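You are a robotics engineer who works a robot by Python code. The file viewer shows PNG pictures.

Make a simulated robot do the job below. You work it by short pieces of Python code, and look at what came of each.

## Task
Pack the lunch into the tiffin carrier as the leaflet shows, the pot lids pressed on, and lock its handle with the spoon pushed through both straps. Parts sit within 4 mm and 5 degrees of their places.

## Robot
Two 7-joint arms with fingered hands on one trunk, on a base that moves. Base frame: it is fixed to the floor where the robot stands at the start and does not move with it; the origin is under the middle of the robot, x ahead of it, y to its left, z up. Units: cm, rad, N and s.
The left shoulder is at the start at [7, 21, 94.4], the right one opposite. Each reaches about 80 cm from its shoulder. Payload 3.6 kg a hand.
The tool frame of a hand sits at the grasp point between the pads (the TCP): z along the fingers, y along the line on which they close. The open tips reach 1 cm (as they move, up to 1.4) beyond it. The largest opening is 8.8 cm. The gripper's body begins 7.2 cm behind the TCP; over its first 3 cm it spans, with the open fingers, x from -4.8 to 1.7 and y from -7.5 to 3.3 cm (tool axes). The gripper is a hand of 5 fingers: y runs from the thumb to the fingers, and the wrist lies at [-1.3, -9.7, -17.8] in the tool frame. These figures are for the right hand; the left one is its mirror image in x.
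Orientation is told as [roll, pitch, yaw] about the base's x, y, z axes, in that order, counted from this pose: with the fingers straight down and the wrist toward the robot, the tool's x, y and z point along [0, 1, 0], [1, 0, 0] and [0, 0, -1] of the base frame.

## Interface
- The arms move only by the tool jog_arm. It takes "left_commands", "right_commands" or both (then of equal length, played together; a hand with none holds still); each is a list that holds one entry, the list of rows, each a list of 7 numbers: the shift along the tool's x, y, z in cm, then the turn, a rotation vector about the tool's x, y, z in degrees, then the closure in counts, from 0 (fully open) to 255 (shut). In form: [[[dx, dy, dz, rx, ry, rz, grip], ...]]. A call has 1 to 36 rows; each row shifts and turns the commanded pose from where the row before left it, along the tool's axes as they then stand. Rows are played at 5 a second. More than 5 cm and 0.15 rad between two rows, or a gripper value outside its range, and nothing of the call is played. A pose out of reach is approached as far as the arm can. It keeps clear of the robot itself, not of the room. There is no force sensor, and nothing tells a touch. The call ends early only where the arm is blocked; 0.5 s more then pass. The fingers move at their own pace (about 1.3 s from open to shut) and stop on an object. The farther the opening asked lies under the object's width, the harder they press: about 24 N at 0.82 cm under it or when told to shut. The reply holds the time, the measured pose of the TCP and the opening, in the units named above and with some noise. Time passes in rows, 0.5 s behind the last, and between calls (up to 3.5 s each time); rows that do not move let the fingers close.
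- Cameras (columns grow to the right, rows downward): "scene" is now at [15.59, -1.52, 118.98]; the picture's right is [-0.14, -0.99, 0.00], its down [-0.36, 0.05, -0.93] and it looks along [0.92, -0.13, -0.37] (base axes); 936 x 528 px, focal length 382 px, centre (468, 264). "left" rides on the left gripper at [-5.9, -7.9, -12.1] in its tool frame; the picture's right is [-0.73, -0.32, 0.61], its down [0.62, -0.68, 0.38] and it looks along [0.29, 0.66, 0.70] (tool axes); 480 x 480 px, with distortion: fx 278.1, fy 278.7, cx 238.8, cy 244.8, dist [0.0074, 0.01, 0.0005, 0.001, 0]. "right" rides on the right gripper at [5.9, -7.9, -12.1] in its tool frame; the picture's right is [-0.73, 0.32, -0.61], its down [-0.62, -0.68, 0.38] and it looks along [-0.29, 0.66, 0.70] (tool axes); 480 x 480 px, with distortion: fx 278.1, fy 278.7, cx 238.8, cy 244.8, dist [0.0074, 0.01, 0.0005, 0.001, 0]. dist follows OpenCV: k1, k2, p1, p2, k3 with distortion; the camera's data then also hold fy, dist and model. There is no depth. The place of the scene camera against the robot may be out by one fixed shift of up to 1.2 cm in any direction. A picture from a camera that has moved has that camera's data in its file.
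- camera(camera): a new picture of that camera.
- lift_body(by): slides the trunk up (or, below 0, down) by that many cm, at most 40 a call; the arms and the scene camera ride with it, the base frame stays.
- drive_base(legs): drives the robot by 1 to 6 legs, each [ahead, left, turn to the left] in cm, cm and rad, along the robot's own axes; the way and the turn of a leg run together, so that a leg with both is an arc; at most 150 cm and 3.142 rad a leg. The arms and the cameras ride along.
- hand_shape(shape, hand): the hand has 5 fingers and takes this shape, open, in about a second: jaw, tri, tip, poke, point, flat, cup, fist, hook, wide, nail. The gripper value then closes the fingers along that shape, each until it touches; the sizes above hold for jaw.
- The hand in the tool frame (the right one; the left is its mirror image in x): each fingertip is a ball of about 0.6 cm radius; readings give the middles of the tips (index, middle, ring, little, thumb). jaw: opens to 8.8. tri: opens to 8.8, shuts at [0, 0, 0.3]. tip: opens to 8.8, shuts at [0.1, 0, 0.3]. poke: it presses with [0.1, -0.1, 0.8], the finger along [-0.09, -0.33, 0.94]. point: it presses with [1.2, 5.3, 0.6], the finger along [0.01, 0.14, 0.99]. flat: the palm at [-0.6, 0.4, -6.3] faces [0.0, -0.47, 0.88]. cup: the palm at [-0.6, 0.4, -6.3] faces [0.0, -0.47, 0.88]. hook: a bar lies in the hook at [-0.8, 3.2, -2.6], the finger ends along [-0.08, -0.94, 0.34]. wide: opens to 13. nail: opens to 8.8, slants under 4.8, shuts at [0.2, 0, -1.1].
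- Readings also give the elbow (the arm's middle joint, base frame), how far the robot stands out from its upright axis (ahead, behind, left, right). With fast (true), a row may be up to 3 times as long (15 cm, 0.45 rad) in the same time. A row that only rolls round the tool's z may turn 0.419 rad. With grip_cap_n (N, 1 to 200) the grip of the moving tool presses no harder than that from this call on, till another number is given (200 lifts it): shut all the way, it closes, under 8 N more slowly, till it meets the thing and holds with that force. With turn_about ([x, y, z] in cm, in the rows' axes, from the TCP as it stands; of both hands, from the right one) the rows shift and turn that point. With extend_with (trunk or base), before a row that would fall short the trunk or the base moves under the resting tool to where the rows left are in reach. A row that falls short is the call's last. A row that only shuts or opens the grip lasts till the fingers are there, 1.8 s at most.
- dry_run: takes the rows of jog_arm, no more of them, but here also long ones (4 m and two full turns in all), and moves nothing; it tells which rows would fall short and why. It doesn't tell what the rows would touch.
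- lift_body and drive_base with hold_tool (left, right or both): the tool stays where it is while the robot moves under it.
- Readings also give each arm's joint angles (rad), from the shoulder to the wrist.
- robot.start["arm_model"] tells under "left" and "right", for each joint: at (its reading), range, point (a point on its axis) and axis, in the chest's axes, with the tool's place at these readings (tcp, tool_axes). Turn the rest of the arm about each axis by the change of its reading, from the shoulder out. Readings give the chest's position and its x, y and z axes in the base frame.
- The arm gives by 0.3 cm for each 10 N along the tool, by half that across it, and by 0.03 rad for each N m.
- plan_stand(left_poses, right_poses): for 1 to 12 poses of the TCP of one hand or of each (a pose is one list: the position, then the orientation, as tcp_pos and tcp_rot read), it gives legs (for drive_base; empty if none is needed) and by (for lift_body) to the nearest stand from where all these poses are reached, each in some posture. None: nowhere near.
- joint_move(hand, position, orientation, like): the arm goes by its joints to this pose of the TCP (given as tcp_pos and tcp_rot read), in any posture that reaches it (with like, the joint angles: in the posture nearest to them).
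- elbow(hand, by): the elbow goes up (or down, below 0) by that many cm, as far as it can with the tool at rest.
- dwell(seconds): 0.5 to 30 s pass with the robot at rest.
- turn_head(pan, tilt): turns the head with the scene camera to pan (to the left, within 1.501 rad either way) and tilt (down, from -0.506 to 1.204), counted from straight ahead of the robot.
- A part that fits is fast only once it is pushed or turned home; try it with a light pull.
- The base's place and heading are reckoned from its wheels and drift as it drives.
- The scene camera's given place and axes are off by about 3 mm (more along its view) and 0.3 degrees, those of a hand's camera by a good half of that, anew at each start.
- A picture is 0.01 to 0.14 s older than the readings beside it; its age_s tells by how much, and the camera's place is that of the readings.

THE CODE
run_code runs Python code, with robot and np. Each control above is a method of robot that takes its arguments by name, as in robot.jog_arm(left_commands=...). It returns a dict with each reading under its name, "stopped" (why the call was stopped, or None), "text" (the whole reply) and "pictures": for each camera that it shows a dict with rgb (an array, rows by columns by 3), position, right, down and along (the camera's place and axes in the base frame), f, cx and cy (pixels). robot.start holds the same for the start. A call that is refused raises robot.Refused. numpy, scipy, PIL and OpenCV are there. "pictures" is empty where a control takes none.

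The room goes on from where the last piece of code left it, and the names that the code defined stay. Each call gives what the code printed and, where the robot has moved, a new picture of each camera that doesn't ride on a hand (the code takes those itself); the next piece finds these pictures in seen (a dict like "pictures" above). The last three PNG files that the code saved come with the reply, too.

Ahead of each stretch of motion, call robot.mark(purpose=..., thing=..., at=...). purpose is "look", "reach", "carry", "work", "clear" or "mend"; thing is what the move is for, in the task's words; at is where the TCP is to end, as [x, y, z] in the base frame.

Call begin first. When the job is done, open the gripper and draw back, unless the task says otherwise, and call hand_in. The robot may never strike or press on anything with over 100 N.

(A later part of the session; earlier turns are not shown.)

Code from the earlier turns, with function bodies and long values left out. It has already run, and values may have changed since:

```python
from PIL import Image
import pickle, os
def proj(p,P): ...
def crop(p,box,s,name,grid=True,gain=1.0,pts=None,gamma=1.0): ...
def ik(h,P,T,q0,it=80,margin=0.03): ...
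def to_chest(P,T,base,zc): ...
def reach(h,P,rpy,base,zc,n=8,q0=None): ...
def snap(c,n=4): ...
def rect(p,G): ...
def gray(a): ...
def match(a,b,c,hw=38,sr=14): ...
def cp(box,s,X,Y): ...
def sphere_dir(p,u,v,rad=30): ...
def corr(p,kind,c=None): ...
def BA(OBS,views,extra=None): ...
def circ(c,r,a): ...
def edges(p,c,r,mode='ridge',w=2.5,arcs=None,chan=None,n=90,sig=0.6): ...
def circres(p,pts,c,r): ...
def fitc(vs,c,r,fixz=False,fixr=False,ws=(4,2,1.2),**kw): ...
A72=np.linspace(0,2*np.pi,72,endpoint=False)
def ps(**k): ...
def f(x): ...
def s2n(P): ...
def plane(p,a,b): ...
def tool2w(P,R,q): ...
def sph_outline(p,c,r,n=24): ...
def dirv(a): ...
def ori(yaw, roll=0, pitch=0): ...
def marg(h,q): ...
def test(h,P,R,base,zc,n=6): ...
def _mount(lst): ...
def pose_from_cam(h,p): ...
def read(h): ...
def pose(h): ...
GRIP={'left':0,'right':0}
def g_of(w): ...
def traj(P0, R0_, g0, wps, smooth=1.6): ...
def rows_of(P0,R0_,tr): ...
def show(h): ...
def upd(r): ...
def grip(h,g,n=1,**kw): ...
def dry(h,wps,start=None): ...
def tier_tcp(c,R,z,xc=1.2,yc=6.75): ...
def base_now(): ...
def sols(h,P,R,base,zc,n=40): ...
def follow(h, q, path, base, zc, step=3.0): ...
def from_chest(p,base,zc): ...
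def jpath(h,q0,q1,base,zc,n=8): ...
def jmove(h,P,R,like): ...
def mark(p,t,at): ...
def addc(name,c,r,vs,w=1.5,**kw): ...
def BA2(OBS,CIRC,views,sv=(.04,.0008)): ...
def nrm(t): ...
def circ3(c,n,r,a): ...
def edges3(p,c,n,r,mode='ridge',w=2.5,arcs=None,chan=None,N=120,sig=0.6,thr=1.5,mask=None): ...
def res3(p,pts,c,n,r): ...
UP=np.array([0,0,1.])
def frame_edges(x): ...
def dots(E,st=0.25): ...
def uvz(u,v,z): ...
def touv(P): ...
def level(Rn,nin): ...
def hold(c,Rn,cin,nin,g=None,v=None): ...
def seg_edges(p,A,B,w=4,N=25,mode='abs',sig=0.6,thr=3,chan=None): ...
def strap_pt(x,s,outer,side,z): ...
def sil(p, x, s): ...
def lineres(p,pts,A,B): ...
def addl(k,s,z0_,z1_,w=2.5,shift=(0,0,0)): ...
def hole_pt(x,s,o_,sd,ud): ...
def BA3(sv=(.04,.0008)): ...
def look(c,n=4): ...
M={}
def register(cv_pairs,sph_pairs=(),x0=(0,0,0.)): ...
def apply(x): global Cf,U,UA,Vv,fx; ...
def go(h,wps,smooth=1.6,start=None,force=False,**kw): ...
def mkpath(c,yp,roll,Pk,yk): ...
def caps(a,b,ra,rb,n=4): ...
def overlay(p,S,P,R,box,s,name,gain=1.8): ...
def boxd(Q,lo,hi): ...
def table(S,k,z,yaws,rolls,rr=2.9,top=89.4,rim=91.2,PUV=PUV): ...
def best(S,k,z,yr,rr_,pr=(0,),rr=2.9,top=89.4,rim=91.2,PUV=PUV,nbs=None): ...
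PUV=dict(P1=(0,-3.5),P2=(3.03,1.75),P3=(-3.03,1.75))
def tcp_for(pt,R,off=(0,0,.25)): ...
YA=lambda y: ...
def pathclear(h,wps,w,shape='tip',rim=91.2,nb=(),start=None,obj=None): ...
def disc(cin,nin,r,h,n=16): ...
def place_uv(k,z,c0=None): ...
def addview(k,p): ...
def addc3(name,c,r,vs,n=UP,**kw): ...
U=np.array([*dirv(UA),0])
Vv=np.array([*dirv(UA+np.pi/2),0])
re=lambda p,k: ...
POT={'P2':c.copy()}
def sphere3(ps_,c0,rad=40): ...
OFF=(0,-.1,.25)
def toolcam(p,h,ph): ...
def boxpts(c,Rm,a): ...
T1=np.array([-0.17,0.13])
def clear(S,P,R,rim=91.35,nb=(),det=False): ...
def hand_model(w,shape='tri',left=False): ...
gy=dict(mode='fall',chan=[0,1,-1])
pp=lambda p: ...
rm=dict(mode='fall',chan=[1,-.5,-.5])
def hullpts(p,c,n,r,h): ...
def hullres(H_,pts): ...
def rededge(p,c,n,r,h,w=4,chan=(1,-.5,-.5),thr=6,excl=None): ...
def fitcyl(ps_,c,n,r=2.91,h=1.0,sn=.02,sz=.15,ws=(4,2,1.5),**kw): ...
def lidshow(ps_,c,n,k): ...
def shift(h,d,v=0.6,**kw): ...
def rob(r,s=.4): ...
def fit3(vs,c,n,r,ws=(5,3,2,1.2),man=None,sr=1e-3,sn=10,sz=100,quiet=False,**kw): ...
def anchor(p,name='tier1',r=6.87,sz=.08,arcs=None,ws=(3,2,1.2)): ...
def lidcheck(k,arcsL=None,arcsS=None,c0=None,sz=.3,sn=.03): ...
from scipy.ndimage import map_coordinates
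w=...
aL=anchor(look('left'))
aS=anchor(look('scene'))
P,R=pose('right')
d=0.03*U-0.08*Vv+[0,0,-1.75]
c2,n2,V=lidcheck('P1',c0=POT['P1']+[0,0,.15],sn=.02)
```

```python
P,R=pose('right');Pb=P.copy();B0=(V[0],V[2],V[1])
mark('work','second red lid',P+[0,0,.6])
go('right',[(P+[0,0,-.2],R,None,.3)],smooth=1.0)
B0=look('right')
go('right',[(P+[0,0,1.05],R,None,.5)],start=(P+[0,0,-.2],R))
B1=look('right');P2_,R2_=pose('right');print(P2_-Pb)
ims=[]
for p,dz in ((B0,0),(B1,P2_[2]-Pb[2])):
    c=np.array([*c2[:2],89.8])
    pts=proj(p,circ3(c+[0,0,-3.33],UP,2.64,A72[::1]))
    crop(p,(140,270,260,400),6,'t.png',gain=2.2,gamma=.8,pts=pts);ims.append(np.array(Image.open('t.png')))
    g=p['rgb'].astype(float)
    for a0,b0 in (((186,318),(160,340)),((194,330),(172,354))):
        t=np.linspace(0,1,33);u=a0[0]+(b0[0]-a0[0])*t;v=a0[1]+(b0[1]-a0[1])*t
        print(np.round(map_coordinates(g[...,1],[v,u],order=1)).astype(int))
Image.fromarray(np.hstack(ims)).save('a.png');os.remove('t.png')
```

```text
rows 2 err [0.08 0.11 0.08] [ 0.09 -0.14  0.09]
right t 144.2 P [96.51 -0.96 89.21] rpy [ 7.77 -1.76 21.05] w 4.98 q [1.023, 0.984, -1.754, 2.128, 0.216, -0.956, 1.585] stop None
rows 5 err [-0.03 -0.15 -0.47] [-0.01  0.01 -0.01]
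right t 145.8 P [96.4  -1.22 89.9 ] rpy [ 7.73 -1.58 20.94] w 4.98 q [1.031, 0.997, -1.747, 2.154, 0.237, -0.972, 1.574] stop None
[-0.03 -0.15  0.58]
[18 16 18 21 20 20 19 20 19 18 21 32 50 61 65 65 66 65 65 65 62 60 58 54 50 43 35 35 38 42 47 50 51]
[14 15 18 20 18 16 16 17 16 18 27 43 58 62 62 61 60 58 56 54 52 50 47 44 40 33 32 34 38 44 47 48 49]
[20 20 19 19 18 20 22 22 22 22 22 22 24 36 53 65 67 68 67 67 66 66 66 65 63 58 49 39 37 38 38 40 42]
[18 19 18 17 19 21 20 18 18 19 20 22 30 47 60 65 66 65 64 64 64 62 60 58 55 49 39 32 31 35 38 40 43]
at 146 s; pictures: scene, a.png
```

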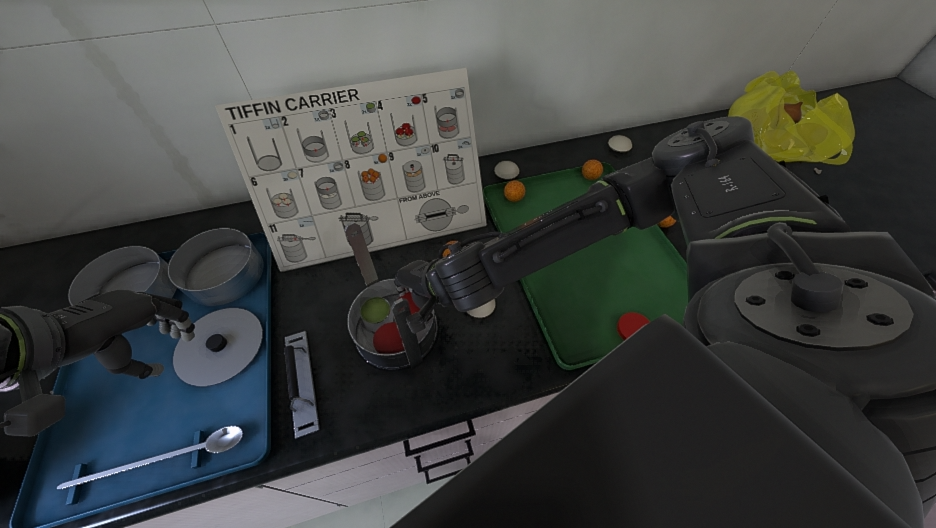

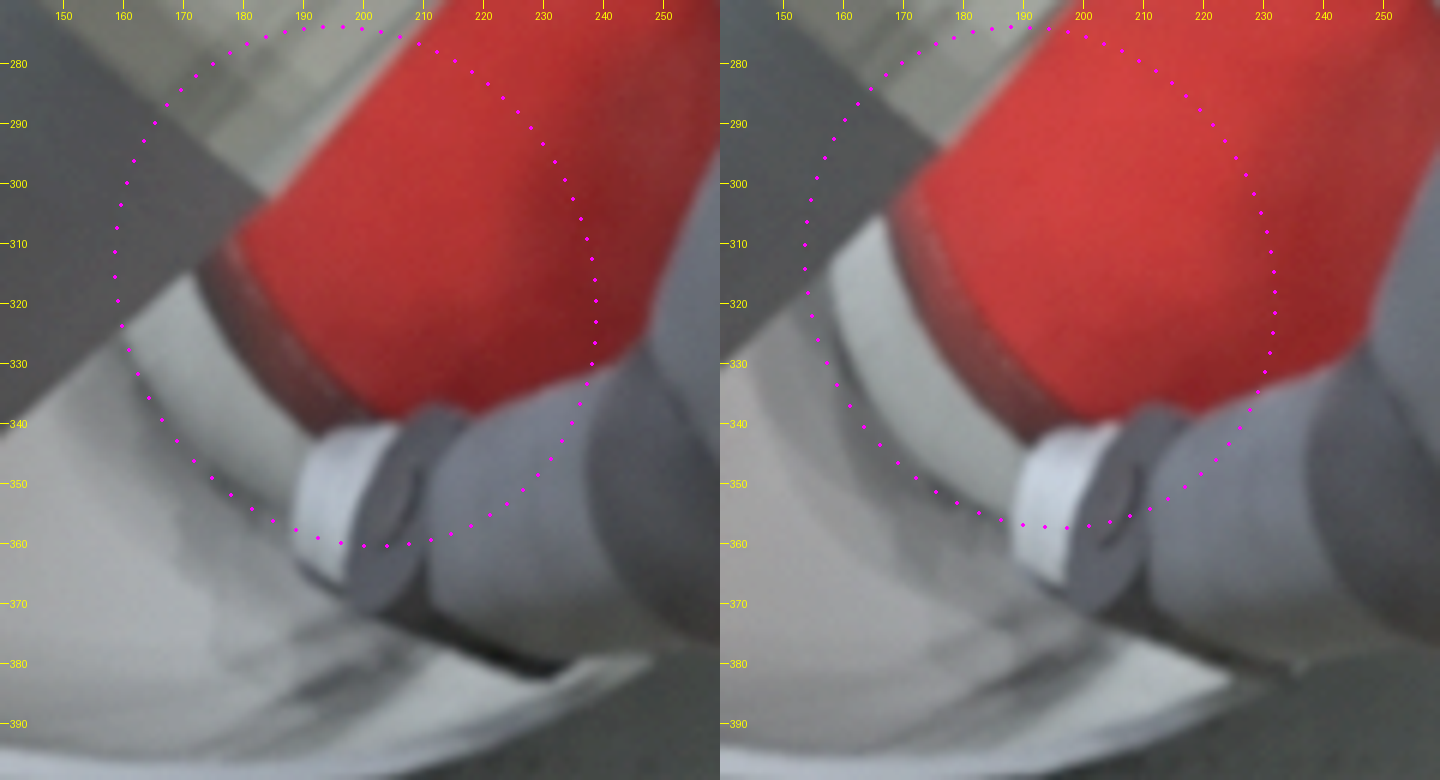

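```python
c2,n2,V=lidcheck('P1',c0=POT['P1']+[0,0,.75],sn=.02)
print(touv(c2)-[*T1,0])
P,R=pose('right')
Rg=ori(92,-21,0);pin3=np.array([*M['l3'][:2],86.36]);H3=tcp_for(pin3+[0,0,4.5],Rg,OFF)
Pdn=P+[0,0,-.62]-0.05*U+0.27*Vv
g0=GRIP['right'];GRIP['right']=g_of(6.)
out1=[(Pdn+[0,0,2.5]-.1*U,R,None,1.5),(Pdn+[0,0,4]-.7*U,R,None,2),(Pdn+[0,0,5]-1.2*U-9*Vv,R,None,4),(H3+[3,6,4],ori(80,-15),g_of(7.0),4),(H3,Rg,None,3)]
nb=[(*touv(POT['P3'])[:2],2.91,90.0),(*touv(POT['P2'])[:2],2.64,89.8)]
pathclear('right',out1,6.,'tip',91.34,nb,start=(Pdn,R))
GRIP['right']=g0
print(dry('right',[(Pdn,R)]+out1+[(tcp_for(pin3,Rg,OFF),Rg)]))
Rp=ori(YA(117),-21)
T=POT['P2']+[0,0,.11]
print(dry('right',[(Pdn,R)]+out1+[(tcp_for(pin3,Rg,OFF),Rg),(H3+[0,0,3],Rg),(uvz(0,-12,96),Rp),(uvz(0,-2,95),Rp),(T+[0,0,3],Rp),(T-[0,0,.6],Rp)]))
```

```text
anchor [-0.05  0.   -0.02] anchor [0.02 0.02 0.02] 
kinematic [-0.14 -0.28  0.26] [-0.24  0.01]
c [96.21 -0.89 90.58] tilt [-0.77  1.9 ] r 2.900 med 0.19 [109, 19]
seen [-0.11  0.04  0.78]
[-0.06 -3.58 90.58]
clear [-0.   0.3  0.5  1.3  2.7  5.2  6.8  8.5 10.4 12.6 14.9 17.4 20.  22.7 25.2 27.6 29.8 30.6] {'wall': (-0.03, [0.0, -4.0, -1.5]), 'near': (0.85, [6.2, -8.9, -13.1]), 'far': (3.21, [0.6, 4.0, -2.8]), 'nb0': (2.28, [0.0, -3.6, 0.2]), 'nb1': (1.48, [0.2, 3.7, -0.4])}
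every row is in reach
right fingertips at the last pose, as now bent (base frame): [[81.2, -33.1, 86.6], [80.1, -36.5, 91.7], [81.2, -36.6, 92.7], [82.0, -36.6, 93.5], [81.5, -39.4, 86.7]]
every row is in reach
right fingertips at the last pose, as now bent (base frame): [[96.3, 7.6, 89.1], [97.5, 4.3, 94.2], [98.5, 4.9, 95.3], [99.1, 5.4, 96.0], [100.4, 2.8, 89.2]]
at 146 s; pictures: scene, a.png
```

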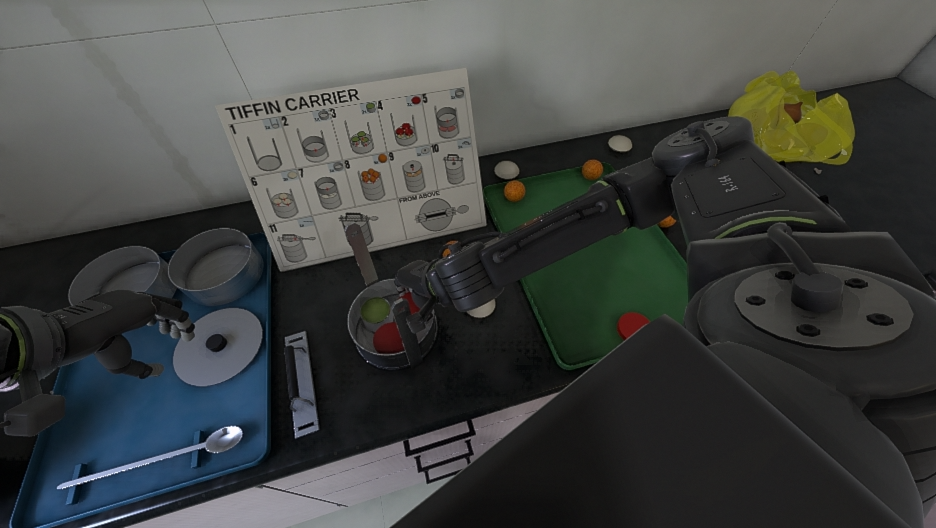

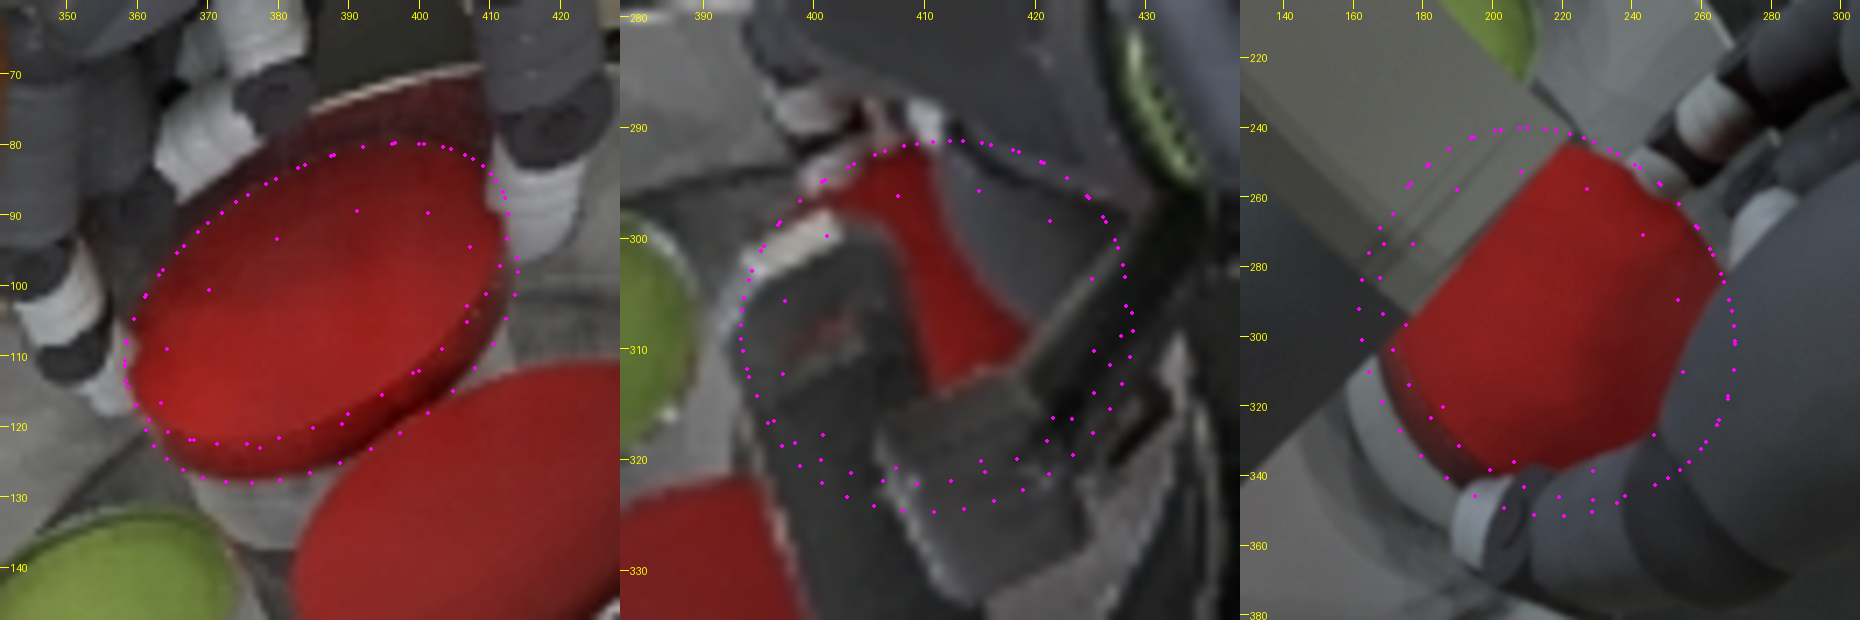

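```python
Pdn=P+[0,0,-.6]+0.03*U+0.15*Vv
mark('work','second red lid',Pdn)
go('right',[(Pdn+[0,0,.3],R,None,.5),(Pdn,R,None,.5)],smooth=1.0,start=(P,R))
mark('clear','second red lid',Pdn+[0,0,4])
grip('right',g_of(5.8))
out1=[(Pdn+[0,0,2.5]-.05*U+.1*Vv,R,None,1.5),(Pdn+[0,0,4]-.7*U,R,None,2),(Pdn+[0,0,5]-1.2*U-9*Vv,R,None,4),(H3+[3,6,4],ori(80,-15),g_of(7.0),4),(H3,Rg,None,3)]
mark('reach','third red lid',H3)
go('right',out1)
R_=look('right');S_=look('scene');L_=look('left')
c3,n3=fitcyl([R_,S_],M['l3'],UP,sn=.005)
lidshow((S_,R_),c3,n3,None)
aL=anchor(L_);aS=anchor(S_);print()
pts=[]
for k in ('P1','P3'):
    cc,nn,_=fit3([aL,aS],POT[k]+[0,0,.15],UP,2.9,sn=.03,sz=.3,ws=(3,2,1.2),thr=3,**rm);print(touv(cc)-[*T1,0],PUV[k]);POT[k]=np.array([*cc[:2],89.8]);pts.append(proj(aL,circ3(cc,nn,2.91,A72[::2])))
a,_,_=fit3([aL,aS],POT['P2'],UP,2.44,sn=1e-4,sz=.02,ws=(2,1.2),**gy);print(a-POT['P2'])
crop(L_,(330,40,480,210),5,'b.png',gain=1.5,pts=np.vstack(pts))
crop(R_,(0,0,480,480),2,'c.png',gain=1.3)
```

```text
rows 3 err [0.01 0.14 0.08] [-0.03 -0.02 -0.04]
right t 146.6 P [96.4  -0.94 89.39] rpy [ 7.69 -1.58 20.9 ] w 4.98 q [1.021, 0.984, -1.747, 2.136, 0.225, -0.969, 1.58] stop None
w 6.1 [[-0.13, 3.43, 0.37], [-0.61, -0.2, -4.91], [-2.17, -0.43, -5.46], [-3.11, -0.32, -5.91], [-0.1, -3.51, 0.41]] None
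rows 18 err [-0.05 -0.12  0.39] [-0.3   0.26 -0.12]
right t 151.9 P [ 81.12 -36.53  91.48] rpy [-20.73   0.29  91.88] w 7.17 q [-0.063, 1.969, -1.388, 1.96, 0.646, 0.663, -0.429] stop None
cyl [ 81.33 -36.62  86.66] [-0.    0.04] med 0.20 [69, 45]
anchor [ 0.   -0.04 -0.06] anchor [0.04 0.02 0.  ] 
c [96.26 -0.79 90.09] tilt [ 0.13 -0.28] r 2.900 med 0.10 [120, 73]
[ 0.01 -3.49 90.09] (0, -3.5)
c [92.07  3.61 90.  ] tilt [ 1.25 -0.17] r 2.900 med 0.12 [98, 66]
[-3.07  1.75 90.  ] (-3.03, 1.75)
c [98.18  4.98 89.79] tilt [-0.  0.] r 2.440 med 0.18 [93, 120]
[ 0.02 -0.01 -0.01]
at 152 s; pictures: scene, a.png, b.png, c.png
```

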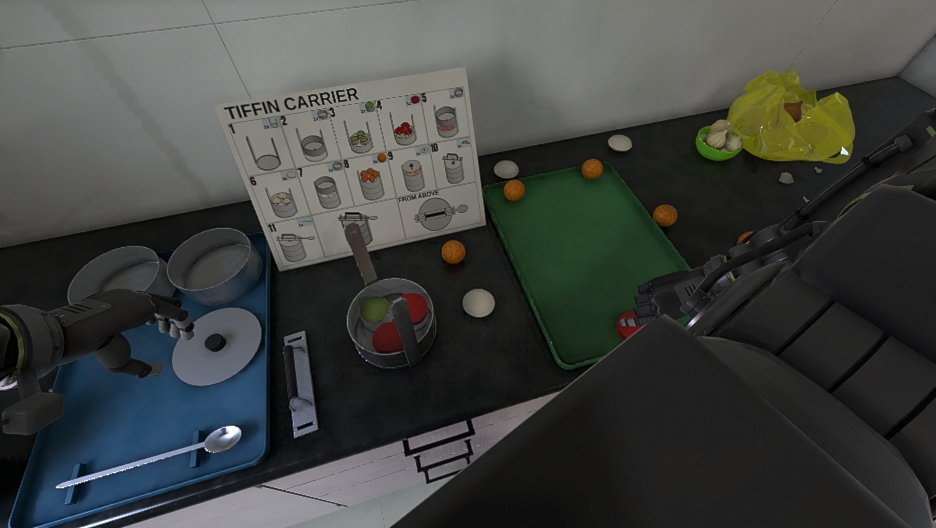

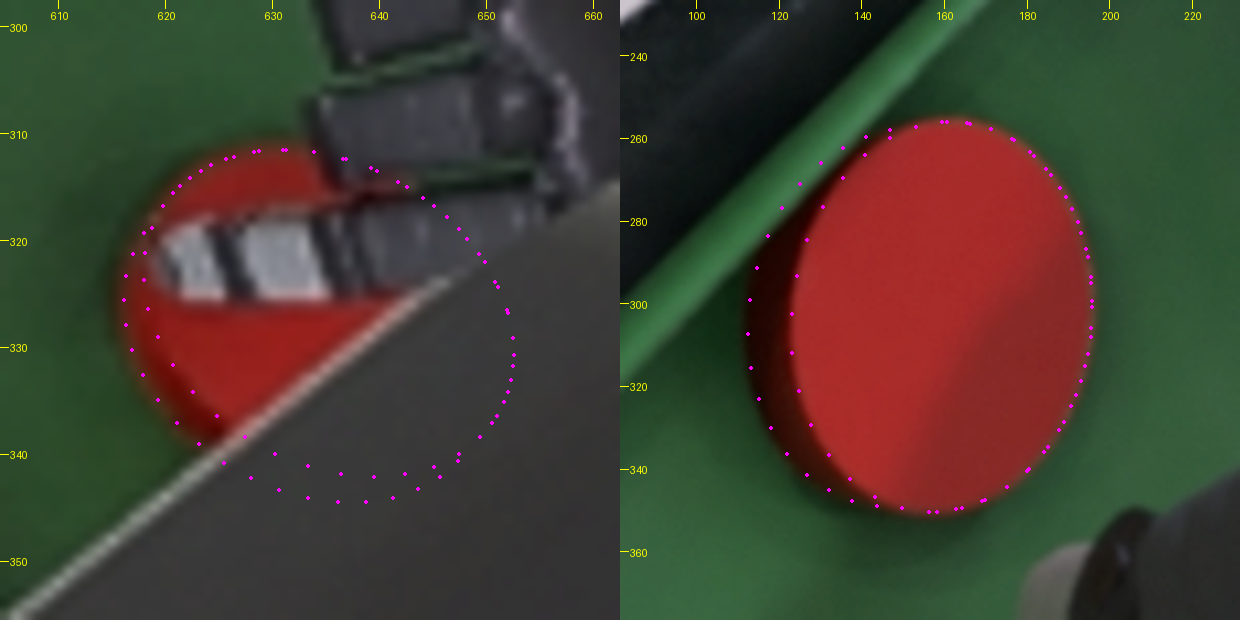

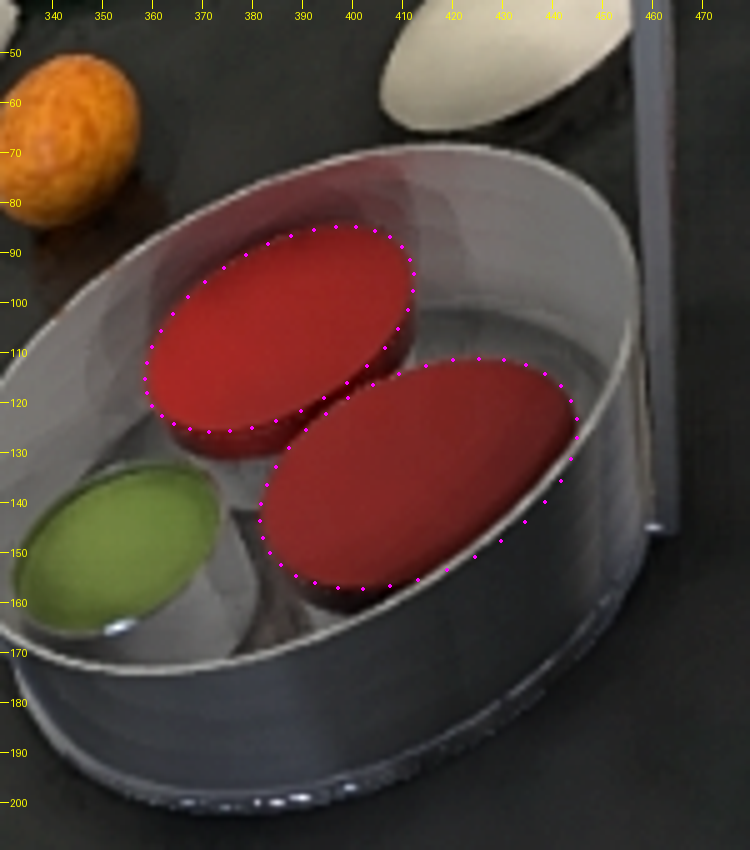

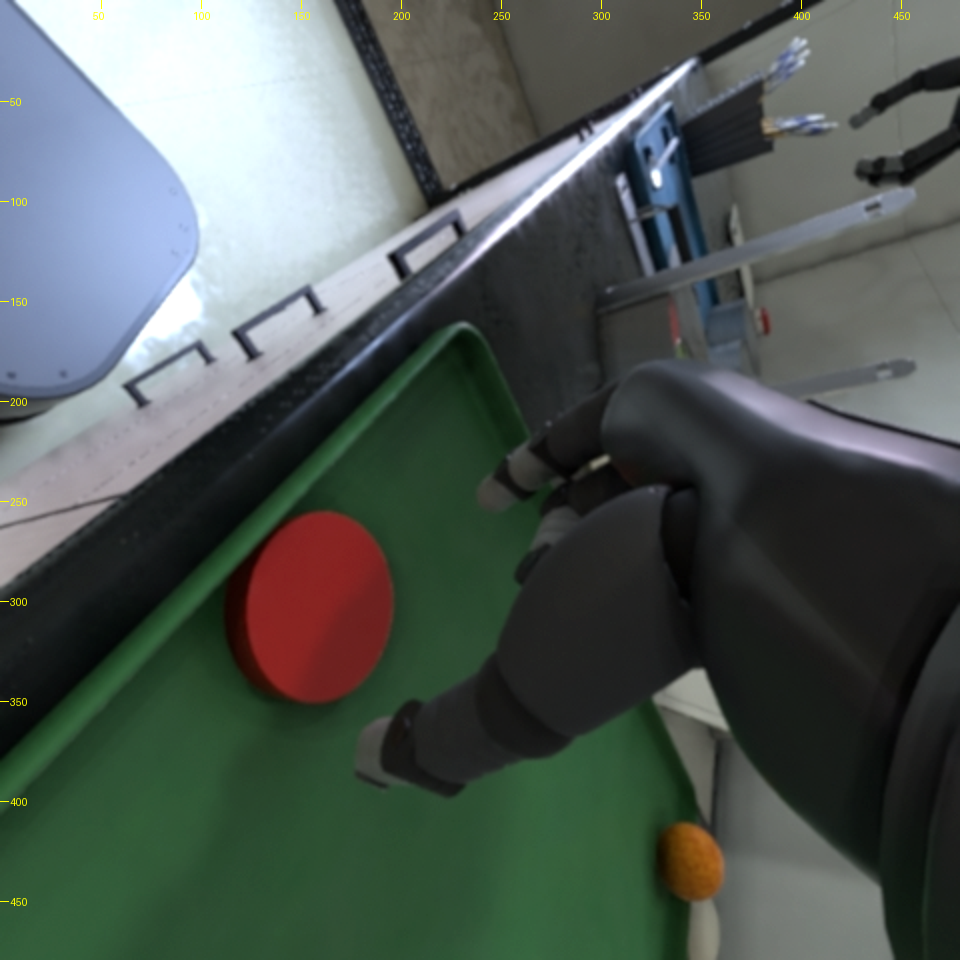

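```python
pin3=np.array([81.30,-36.62,86.36]);Pg=tcp_for(pin3,Rg,OFF)
mark('reach','third red lid',Pg)
go('right',[(Pg+[0,0,1.5],Rg,None,2),(Pg,Rg,None,1)])
grip('right',255,grip_cap_n=12)
P,R=pose('right');print(P-Pg)
R_=look('right');S_=look('scene')
c3,n3=fitcyl([R_],np.array([81.3,-36.62,86.75]),UP,sn=.02,sz=.05)
lidshow((S_,R_),c3,n3,None)
print(R.T@(c3-P),R.T@n3)
cin=R.T@(np.array([81.3,-36.6,86.8])-P);nin=R.T@UP;print(cin,nin)
T=POT['P2']+[0,0,.2]
nb=[(*touv(POT['P3'])[:2],2.91,90.05),(*touv(POT['P1'])[:2],2.91,90.05)]
for y in (111,114,117,120,123):
    Pn,Rn,_,_=hold(T,ori(YA(y),-21),cin,nin);print(y,{k:v[0] for k,v in clear(hand_model(5.9,'tip'),Pn,Rn,91.34,nb,True).items()})
Rp=ori(YA(117),-21)
w=[(P+[0.3,0,4],R,None,2.5),hold(uvz(0,-14,95.5),ori(YA(108),-21),cin,nin,None,4.5),hold(uvz(1,-3,95),Rp,cin,nin,None,3),hold(T-.6*U+[0,0,4],Rp,cin,nin,None,2),hold(T+[0,0,3],Rp,cin,nin,None,1.5)]
pathclear('right',w,5.15,'tip',91.34,nb,obj=disc(cin,nin,2.91,1))
print(dry('right',w+[hold(T-[0,0,.6],Rp,cin,nin)]))
```

```text
rows 5 err [ 0.01  0.   -0.29] [ 0.16  0.23 -0.18]
right t 154.0 P [ 81.22 -36.52  86.3 ] rpy [-20.78  -0.16  91.82] w 7.17 q [-0.068, 1.799, -1.381, 1.827, 0.632, 0.635, -0.447] stop None
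w 5.44 [[0.03, 3.45, 0.44], [-0.63, -0.27, -4.27], [-2.13, -0.49, -5.0], [-3.07, -0.71, -5.46], [-0.04, -3.08, 0.25]] None
[-0.01  0.03 -0.26]
cyl [ 81.25 -36.29  86.75] [ 0.72 -0.06] med 0.16 [29]
[-0.2   0.2  -0.37] [-0.37  0.   -0.93]
[-0.26 -0.11 -0.41] [-0.35  0.   -0.94]
111 {'wall': 0.79, 'near': 5.61, 'far': 1.94, 'nb0': 1.55, 'nb1': 0.69}
114 {'wall': 0.92, 'near': 5.54, 'far': 1.79, 'nb0': 1.36, 'nb1': 0.86}
117 {'wall': 1.06, 'near': 5.49, 'far': 1.65, 'nb0': 1.18, 'nb1': 1.04}
120 {'wall': 0.99, 'near': 5.45, 'far': 1.5, 'nb0': 1.01, 'nb1': 1.22}
123 {'wall': 0.84, 'near': 5.42, 'far': 1.37, 'nb0': 0.85, 'nb1': 1.41}
clear [31.1 30.8 28.8 25.  21.  17.2 13.4  9.8  6.6  4.2  2.7  2.9  2.6  2.3  2.5  2.1  1.2  0.7] {'wall': (0.71, [-2.6, -0.1, 1.6]), 'near': (5.49, [0.4, 1.8, -6.8]), 'far': (1.45, [-2.2, -2.2, 0.3]), 'nb0': (2.0, [2.6, 1.0, -0.4]), 'nb1': (1.98, [2.6, -1.2, -0.4])}
every row is in reach
right fingertips at the last pose, as now bent (base frame): [[95.7, 7.9, 88.7], [97.3, 4.4, 93.4], [98.3, 4.9, 94.5], [98.9, 5.2, 95.3], [99.9, 2.9, 88.8]]
at 155 s; pictures: scene, a.png
```

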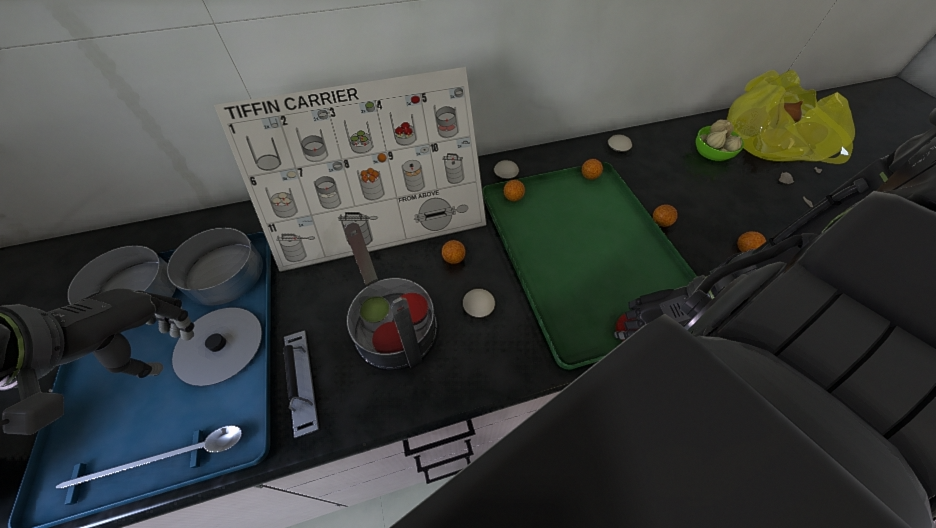

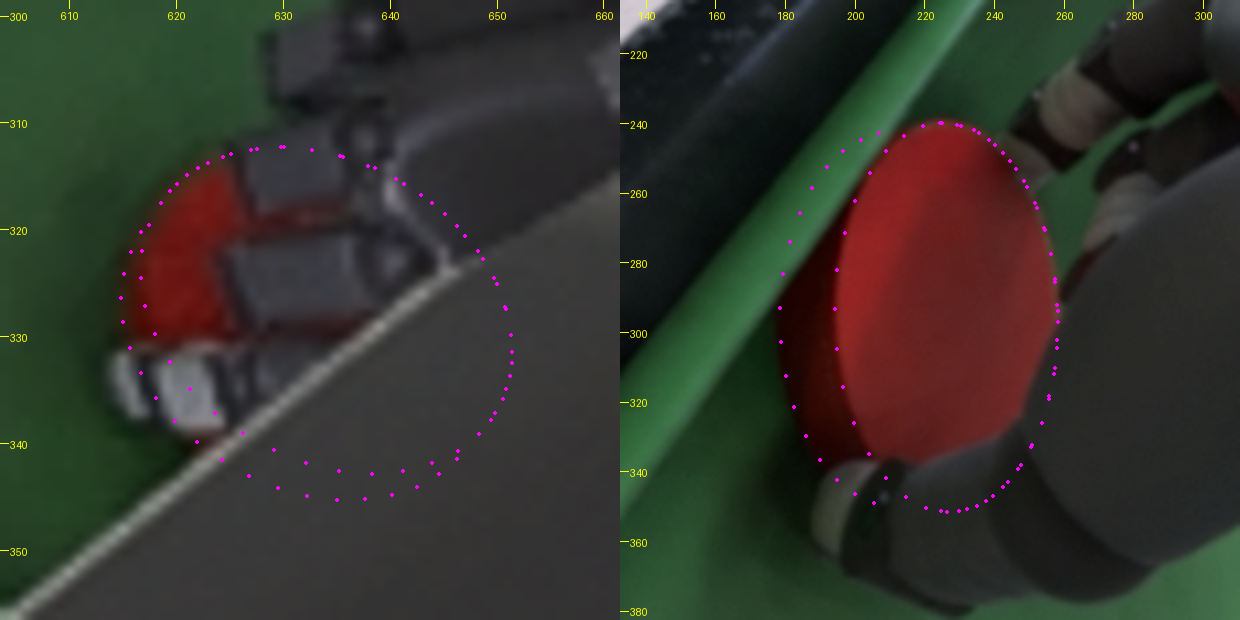

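```python
cin=R.T@(np.array([81.25,-36.3,86.77])-P);print(cin)
w=[(P+[0.3,0,4],R,None,2.5),hold(uvz(0,-14,95.5),ori(YA(108),-21),cin,nin,None,4.5),hold(uvz(1,-3,95),Rp,cin,nin,None,3),hold(T-.6*U+[0,0,4],Rp,cin,nin,None,2),hold(T+[0,0,2.9],Rp,cin,nin,None,1.5)]
mark('carry','third red lid',w[-1][0])
go('right',w)
c2,n2,V=lidcheck('P2')
```

```text
[-0.21  0.2  -0.39]
rows 18 err [-0.39  0.16  0.1 ] [-0.11 -0.14  0.21]
right t 161.0 P [97.85  4.97 92.56] rpy [-20.8   -0.01 130.37] w 5.27 q [0.656, 0.742, -0.942, 1.763, -1.658, 1.103, 1.688] stop None
anchor [-0.02 -0.08 -0.  ] anchor [ 0.03  0.04 -0.  ] 
kinematic [-0.34  0.24  3.2 ] [-0.14  0.11]
c [97.7   5.03 92.22] tilt [-1.5   1.29] r 2.900 med 0.18 [51, 64]
seen [-0.44  0.14  2.42]
at 161 s; pictures: scene, a.png
```

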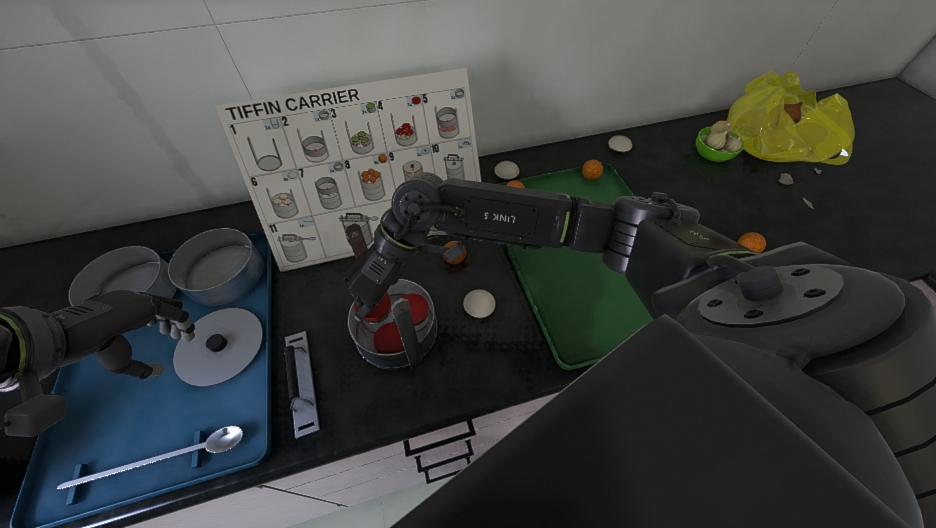

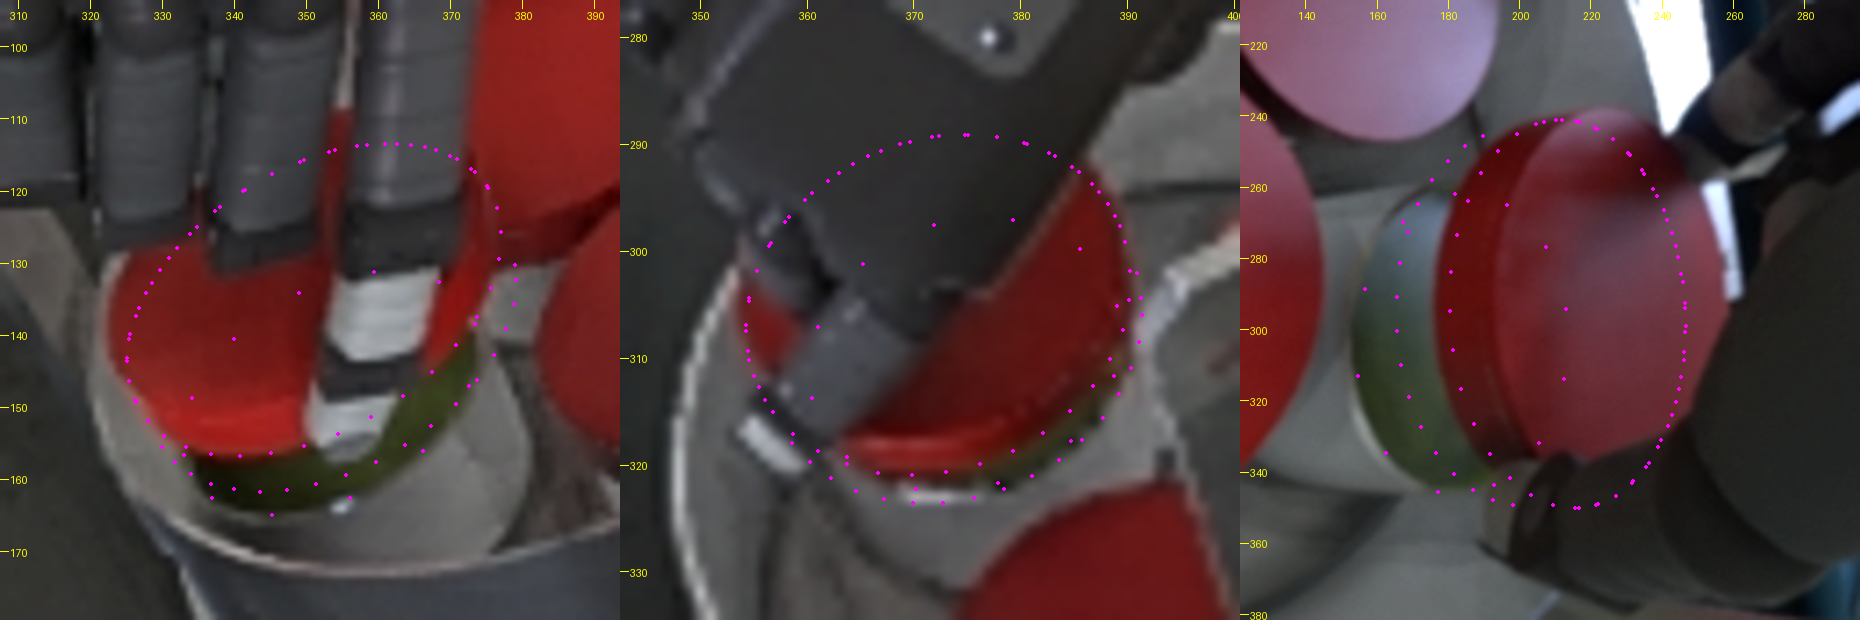

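```python
aL,aS,R_=V
P,R=pose('right')
cb,nb_,_=fit3([aL,aS],c2,UP,2.9,sn=.01,sz=.3,ws=(2,1.2),thr=3,**rm);print(touv(cb)-touv(POT['P2']))
ck=P+R@cin
lidshow((aL,aS,R_),ck,R@nin,'P2')
```

```text
c [97.71  5.02 92.12] tilt [-0.03 -0.02] r 2.900 med 0.17 [47, 63]
[-0.43  0.13  2.32]
at 161 s; pictures: a.png
```

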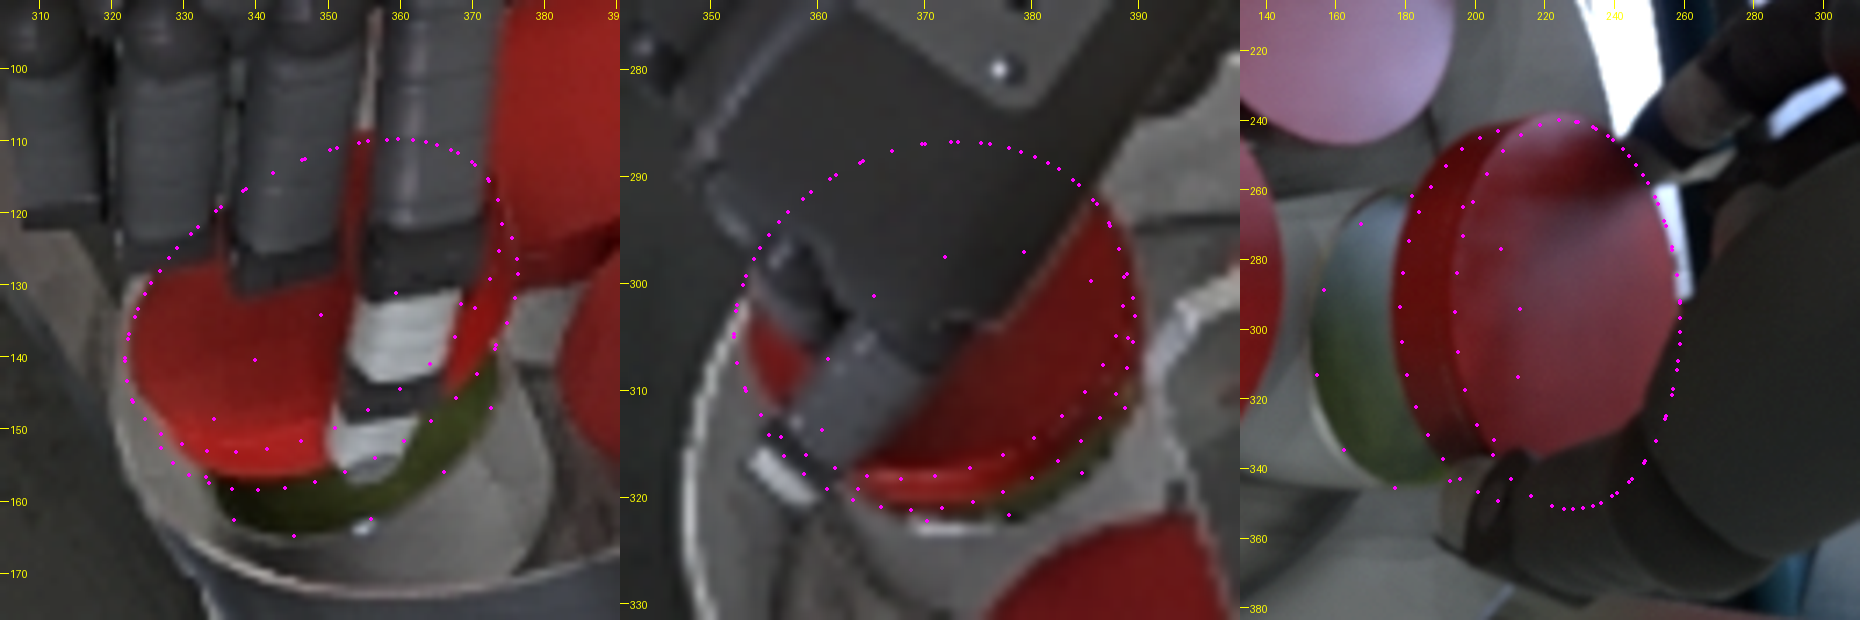

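```python
d=0.38*U-0.12*Vv+[0,0,-2.0]
mark('carry','third red lid',P+d)
go('right',[(P+d*[1,1,.5],R,None,1.0),(P+d,R,None,1.0)],start=(P,R))
P,R=pose('right');aL=anchor(look('left'));aS=anchor(look('scene'));R_=look('right');ck=P+R@cin
print('\nkin',touv(ck)-touv(POT['P2']))
cb,nb_,_=fit3([aL,aS],ck-[0,0,1],UP,2.9,sn=.01,sz=.2,ws=(2,1.2),thr=3,**rm);print(touv(cb)-touv(POT['P2']))
lidshow((aL,aS,R_),POT['P2']+[0,0,1.3],UP,'P2')
```

```text
rows 4 err [ 0.17 -0.13  0.02] [-0.12  0.03 -0.08]
right t 162.2 P [98.42  4.81 90.58] rpy [-20.7    0.06 130.29] w 5.27 q [0.637, 0.723, -0.951, 1.703, -1.656, 1.082, 1.63] stop None
anchor [-0.02 -0.11 -0.02] anchor [ 0.03  0.04 -0.  ] 
kin [ 0.17 -0.04  1.22]
c [98.22  4.88 90.19] tilt [-0.1  -0.02] r 2.900 med 0.24 [38, 46]
[ 0.03 -0.13  0.39]
at 162 s; pictures: scene, a.png
```

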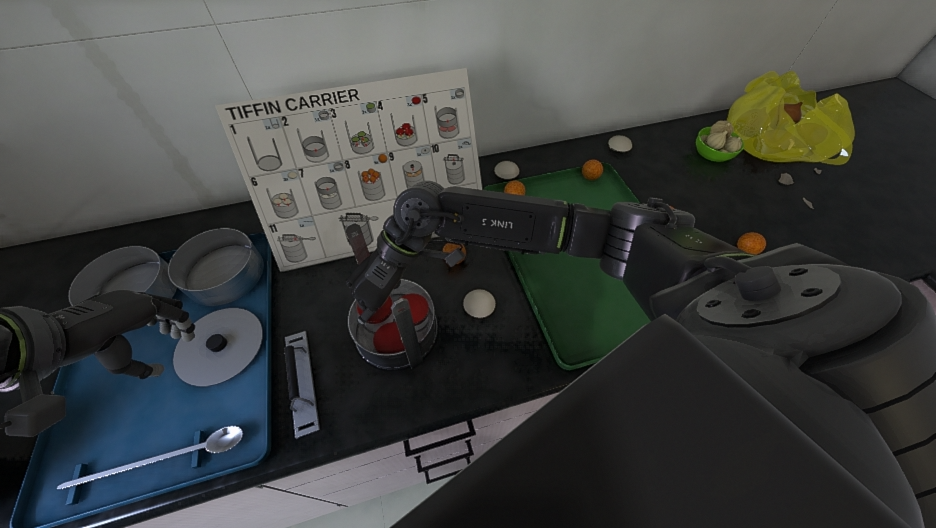

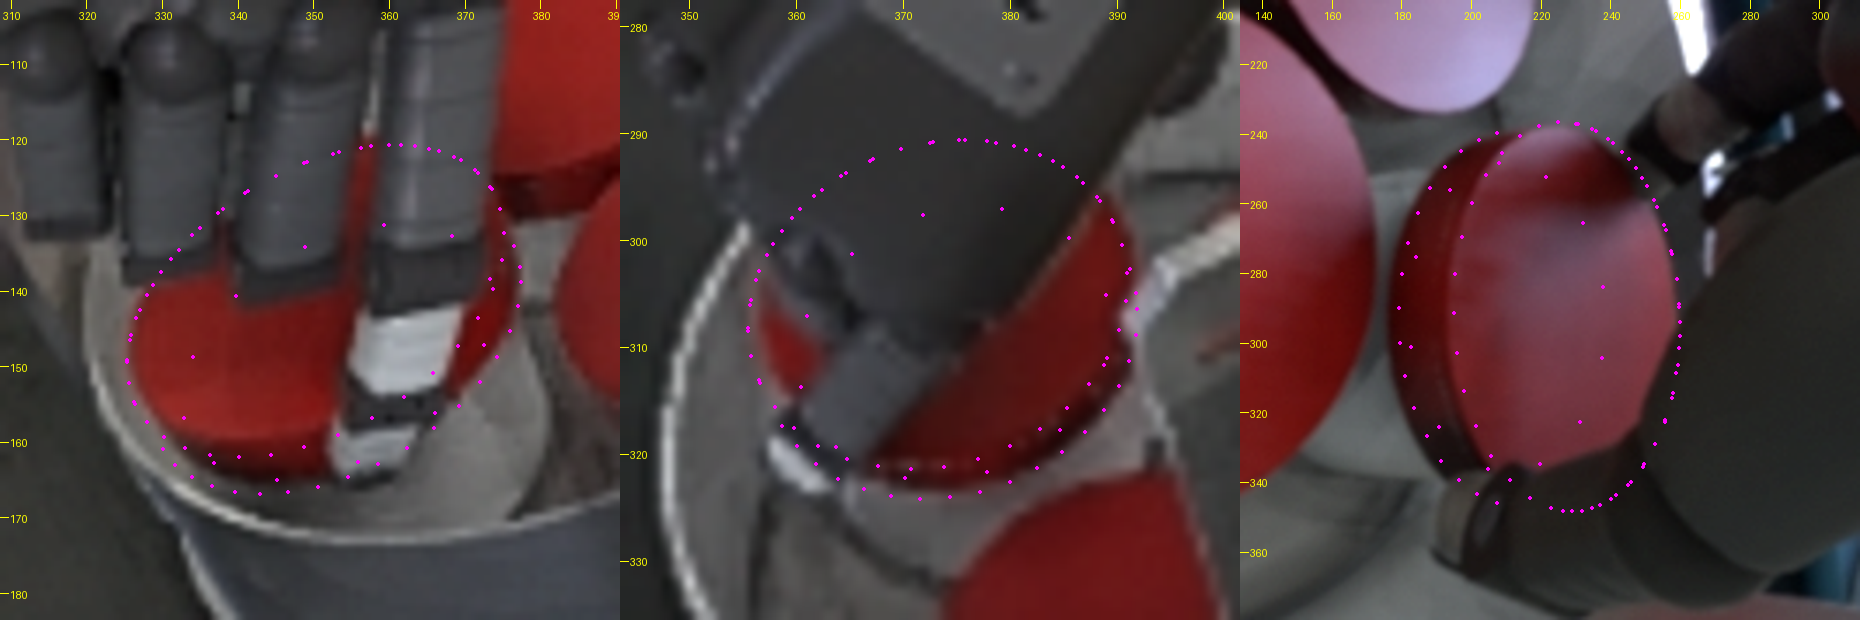

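```python
d=-0.05*U+0.12*Vv+[0,0,-1.85];Pa=P.copy()
mark('work','third red lid',P+d)
go('right',[(P+d*[1,1,.12],R,None,.5),(P+d,R,None,.45)],start=(P,R))
Pb,Rb=pose('right');aL=anchor(look('left'));aS=anchor(look('scene'));B0=look('right');ck=Pb+Rb@cin
print('\nkin',touv(ck)-touv(POT['P2']))
cb,nb_,_=fit3([aL,aS],POT['P2']+[0,0,-.8],UP,2.9,sn=.01,sz=.2,ws=(2,1.2),thr=3,**rm);print(touv(cb)-touv(POT['P2']))
lidshow((aL,aS,B0),POT['P2']+[0,0,.2],UP,None)
```

```text
rows 6 err [0.02 0.13 0.34] [ 0.28 -0.09  0.07]
right t 163.9 P [98.37  5.05 89.07] rpy [-20.95  -0.09 130.36] w 5.18 q [0.62, 0.703, -0.96, 1.663, -1.662, 1.059, 1.593] stop None
anchor [-0.03 -0.15 -0.01] anchor [0.03 0.01 0.01] 
kin [ 0.17  0.2  -0.29]
c [98.12  4.97 89.  ] tilt [-0.03 -0.02] r 2.900 med 0.25 [17, 16]
[-0.04 -0.02 -0.8 ]
at 164 s; pictures: scene, a.png
```

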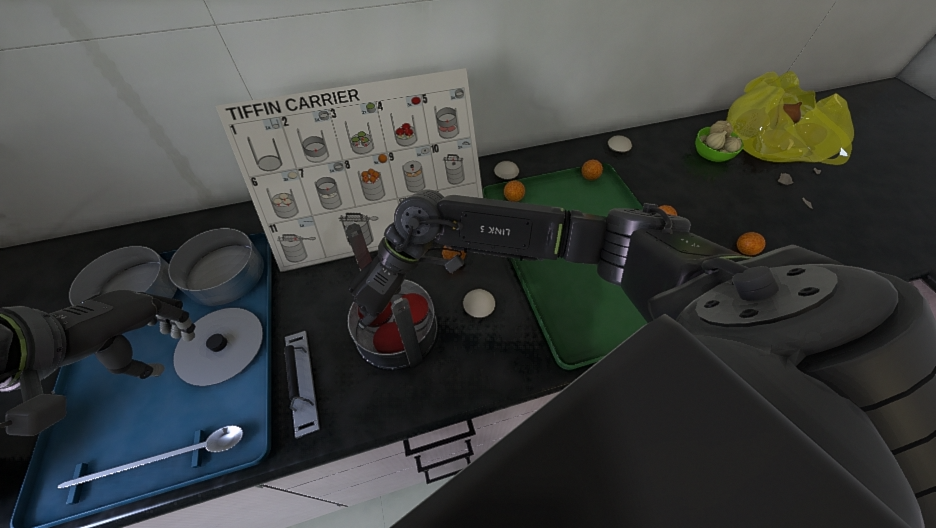

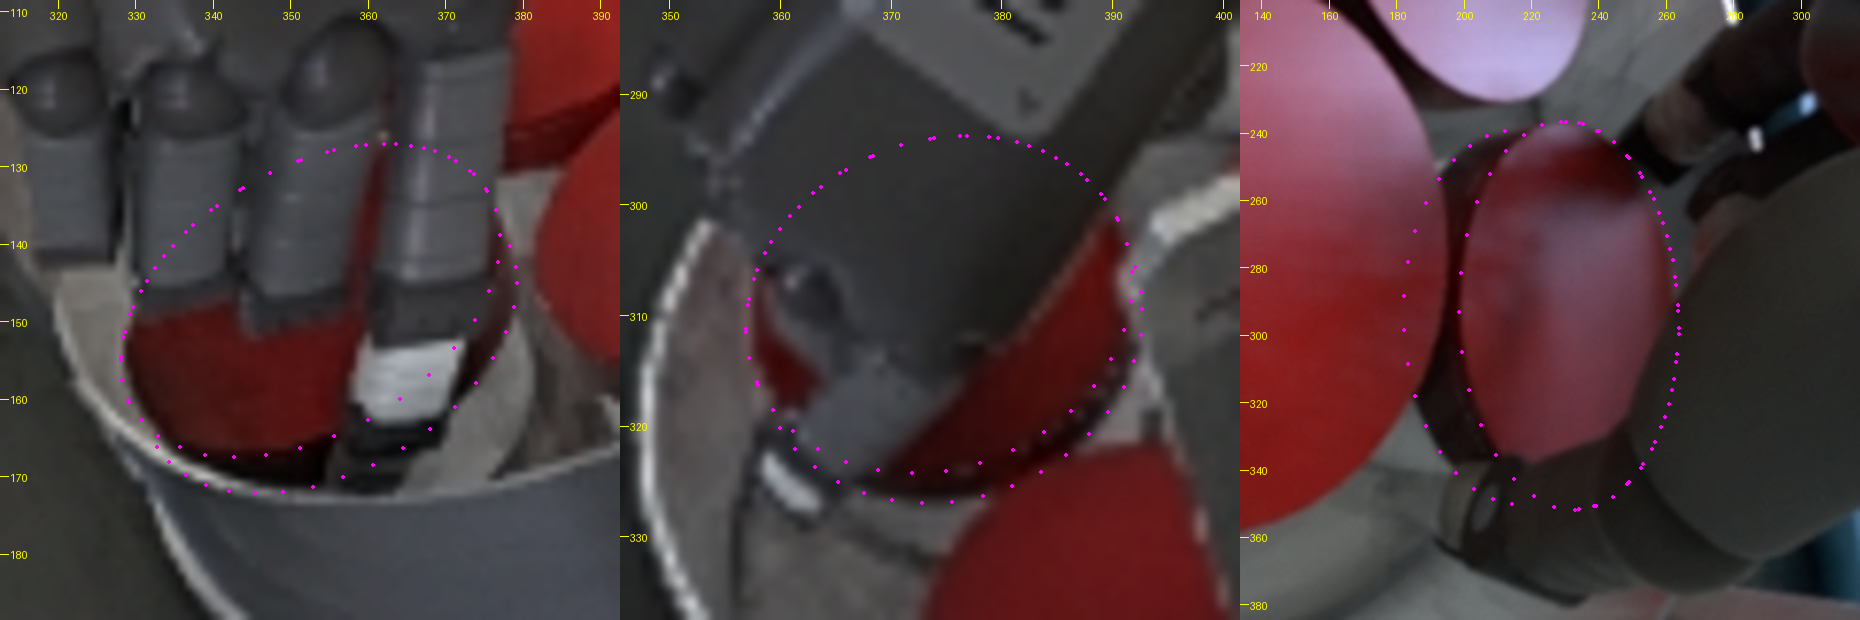

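```python
A0=aL
mark('work','third red lid',Pb+[0,0,.6])
go('right',[(Pb+[0,0,-.12],Rb,None,.3),(Pb+[0,0,1.15],Rb,None,.5)],smooth=1.0,start=(Pb,Rb))
A1=anchor(look('left'));B1=look('right');P,R=pose('right');print(P-Pb)
ims=[]
for p in (A0,A1):
    pts=proj(p,circ3(POT['P2']+[0,0,-3.33],UP,2.64,A72[::2]))
    crop(p,(345,125,400,180),12,'t.png',gain=2.2,gamma=.8,pts=pts);ims.append(np.array(Image.open('t.png')))
Image.fromarray(np.hstack(ims)).save('a.png')
ims=[]
for p in (B0,B1):
    pts=proj(p,circ3(POT['P2']+[0,0,-3.33],UP,2.64,A72[::2]))
    crop(p,(130,220,280,390),5,'t.png',gain=2.6,gamma=.7,pts=pts);ims.append(np.array(Image.open('t.png')))
Image.fromarray(np.hstack(ims)).save('b.png');os.remove('t.png')
```

```text
rows 4 err [-0.04 -0.02 -0.27] [-0.11  0.01 -0.03]
right t 165.1 P [98.33  5.03 89.96] rpy [-20.87  -0.02 130.33] w 5.18 q [0.63, 0.712, -0.956, 1.686, -1.663, 1.072, 1.618] stop None
anchor [-0.02 -0.13 -0.01] [-0.04 -0.02  0.88]
at 165 s; pictures: scene, a.png, b.png
```

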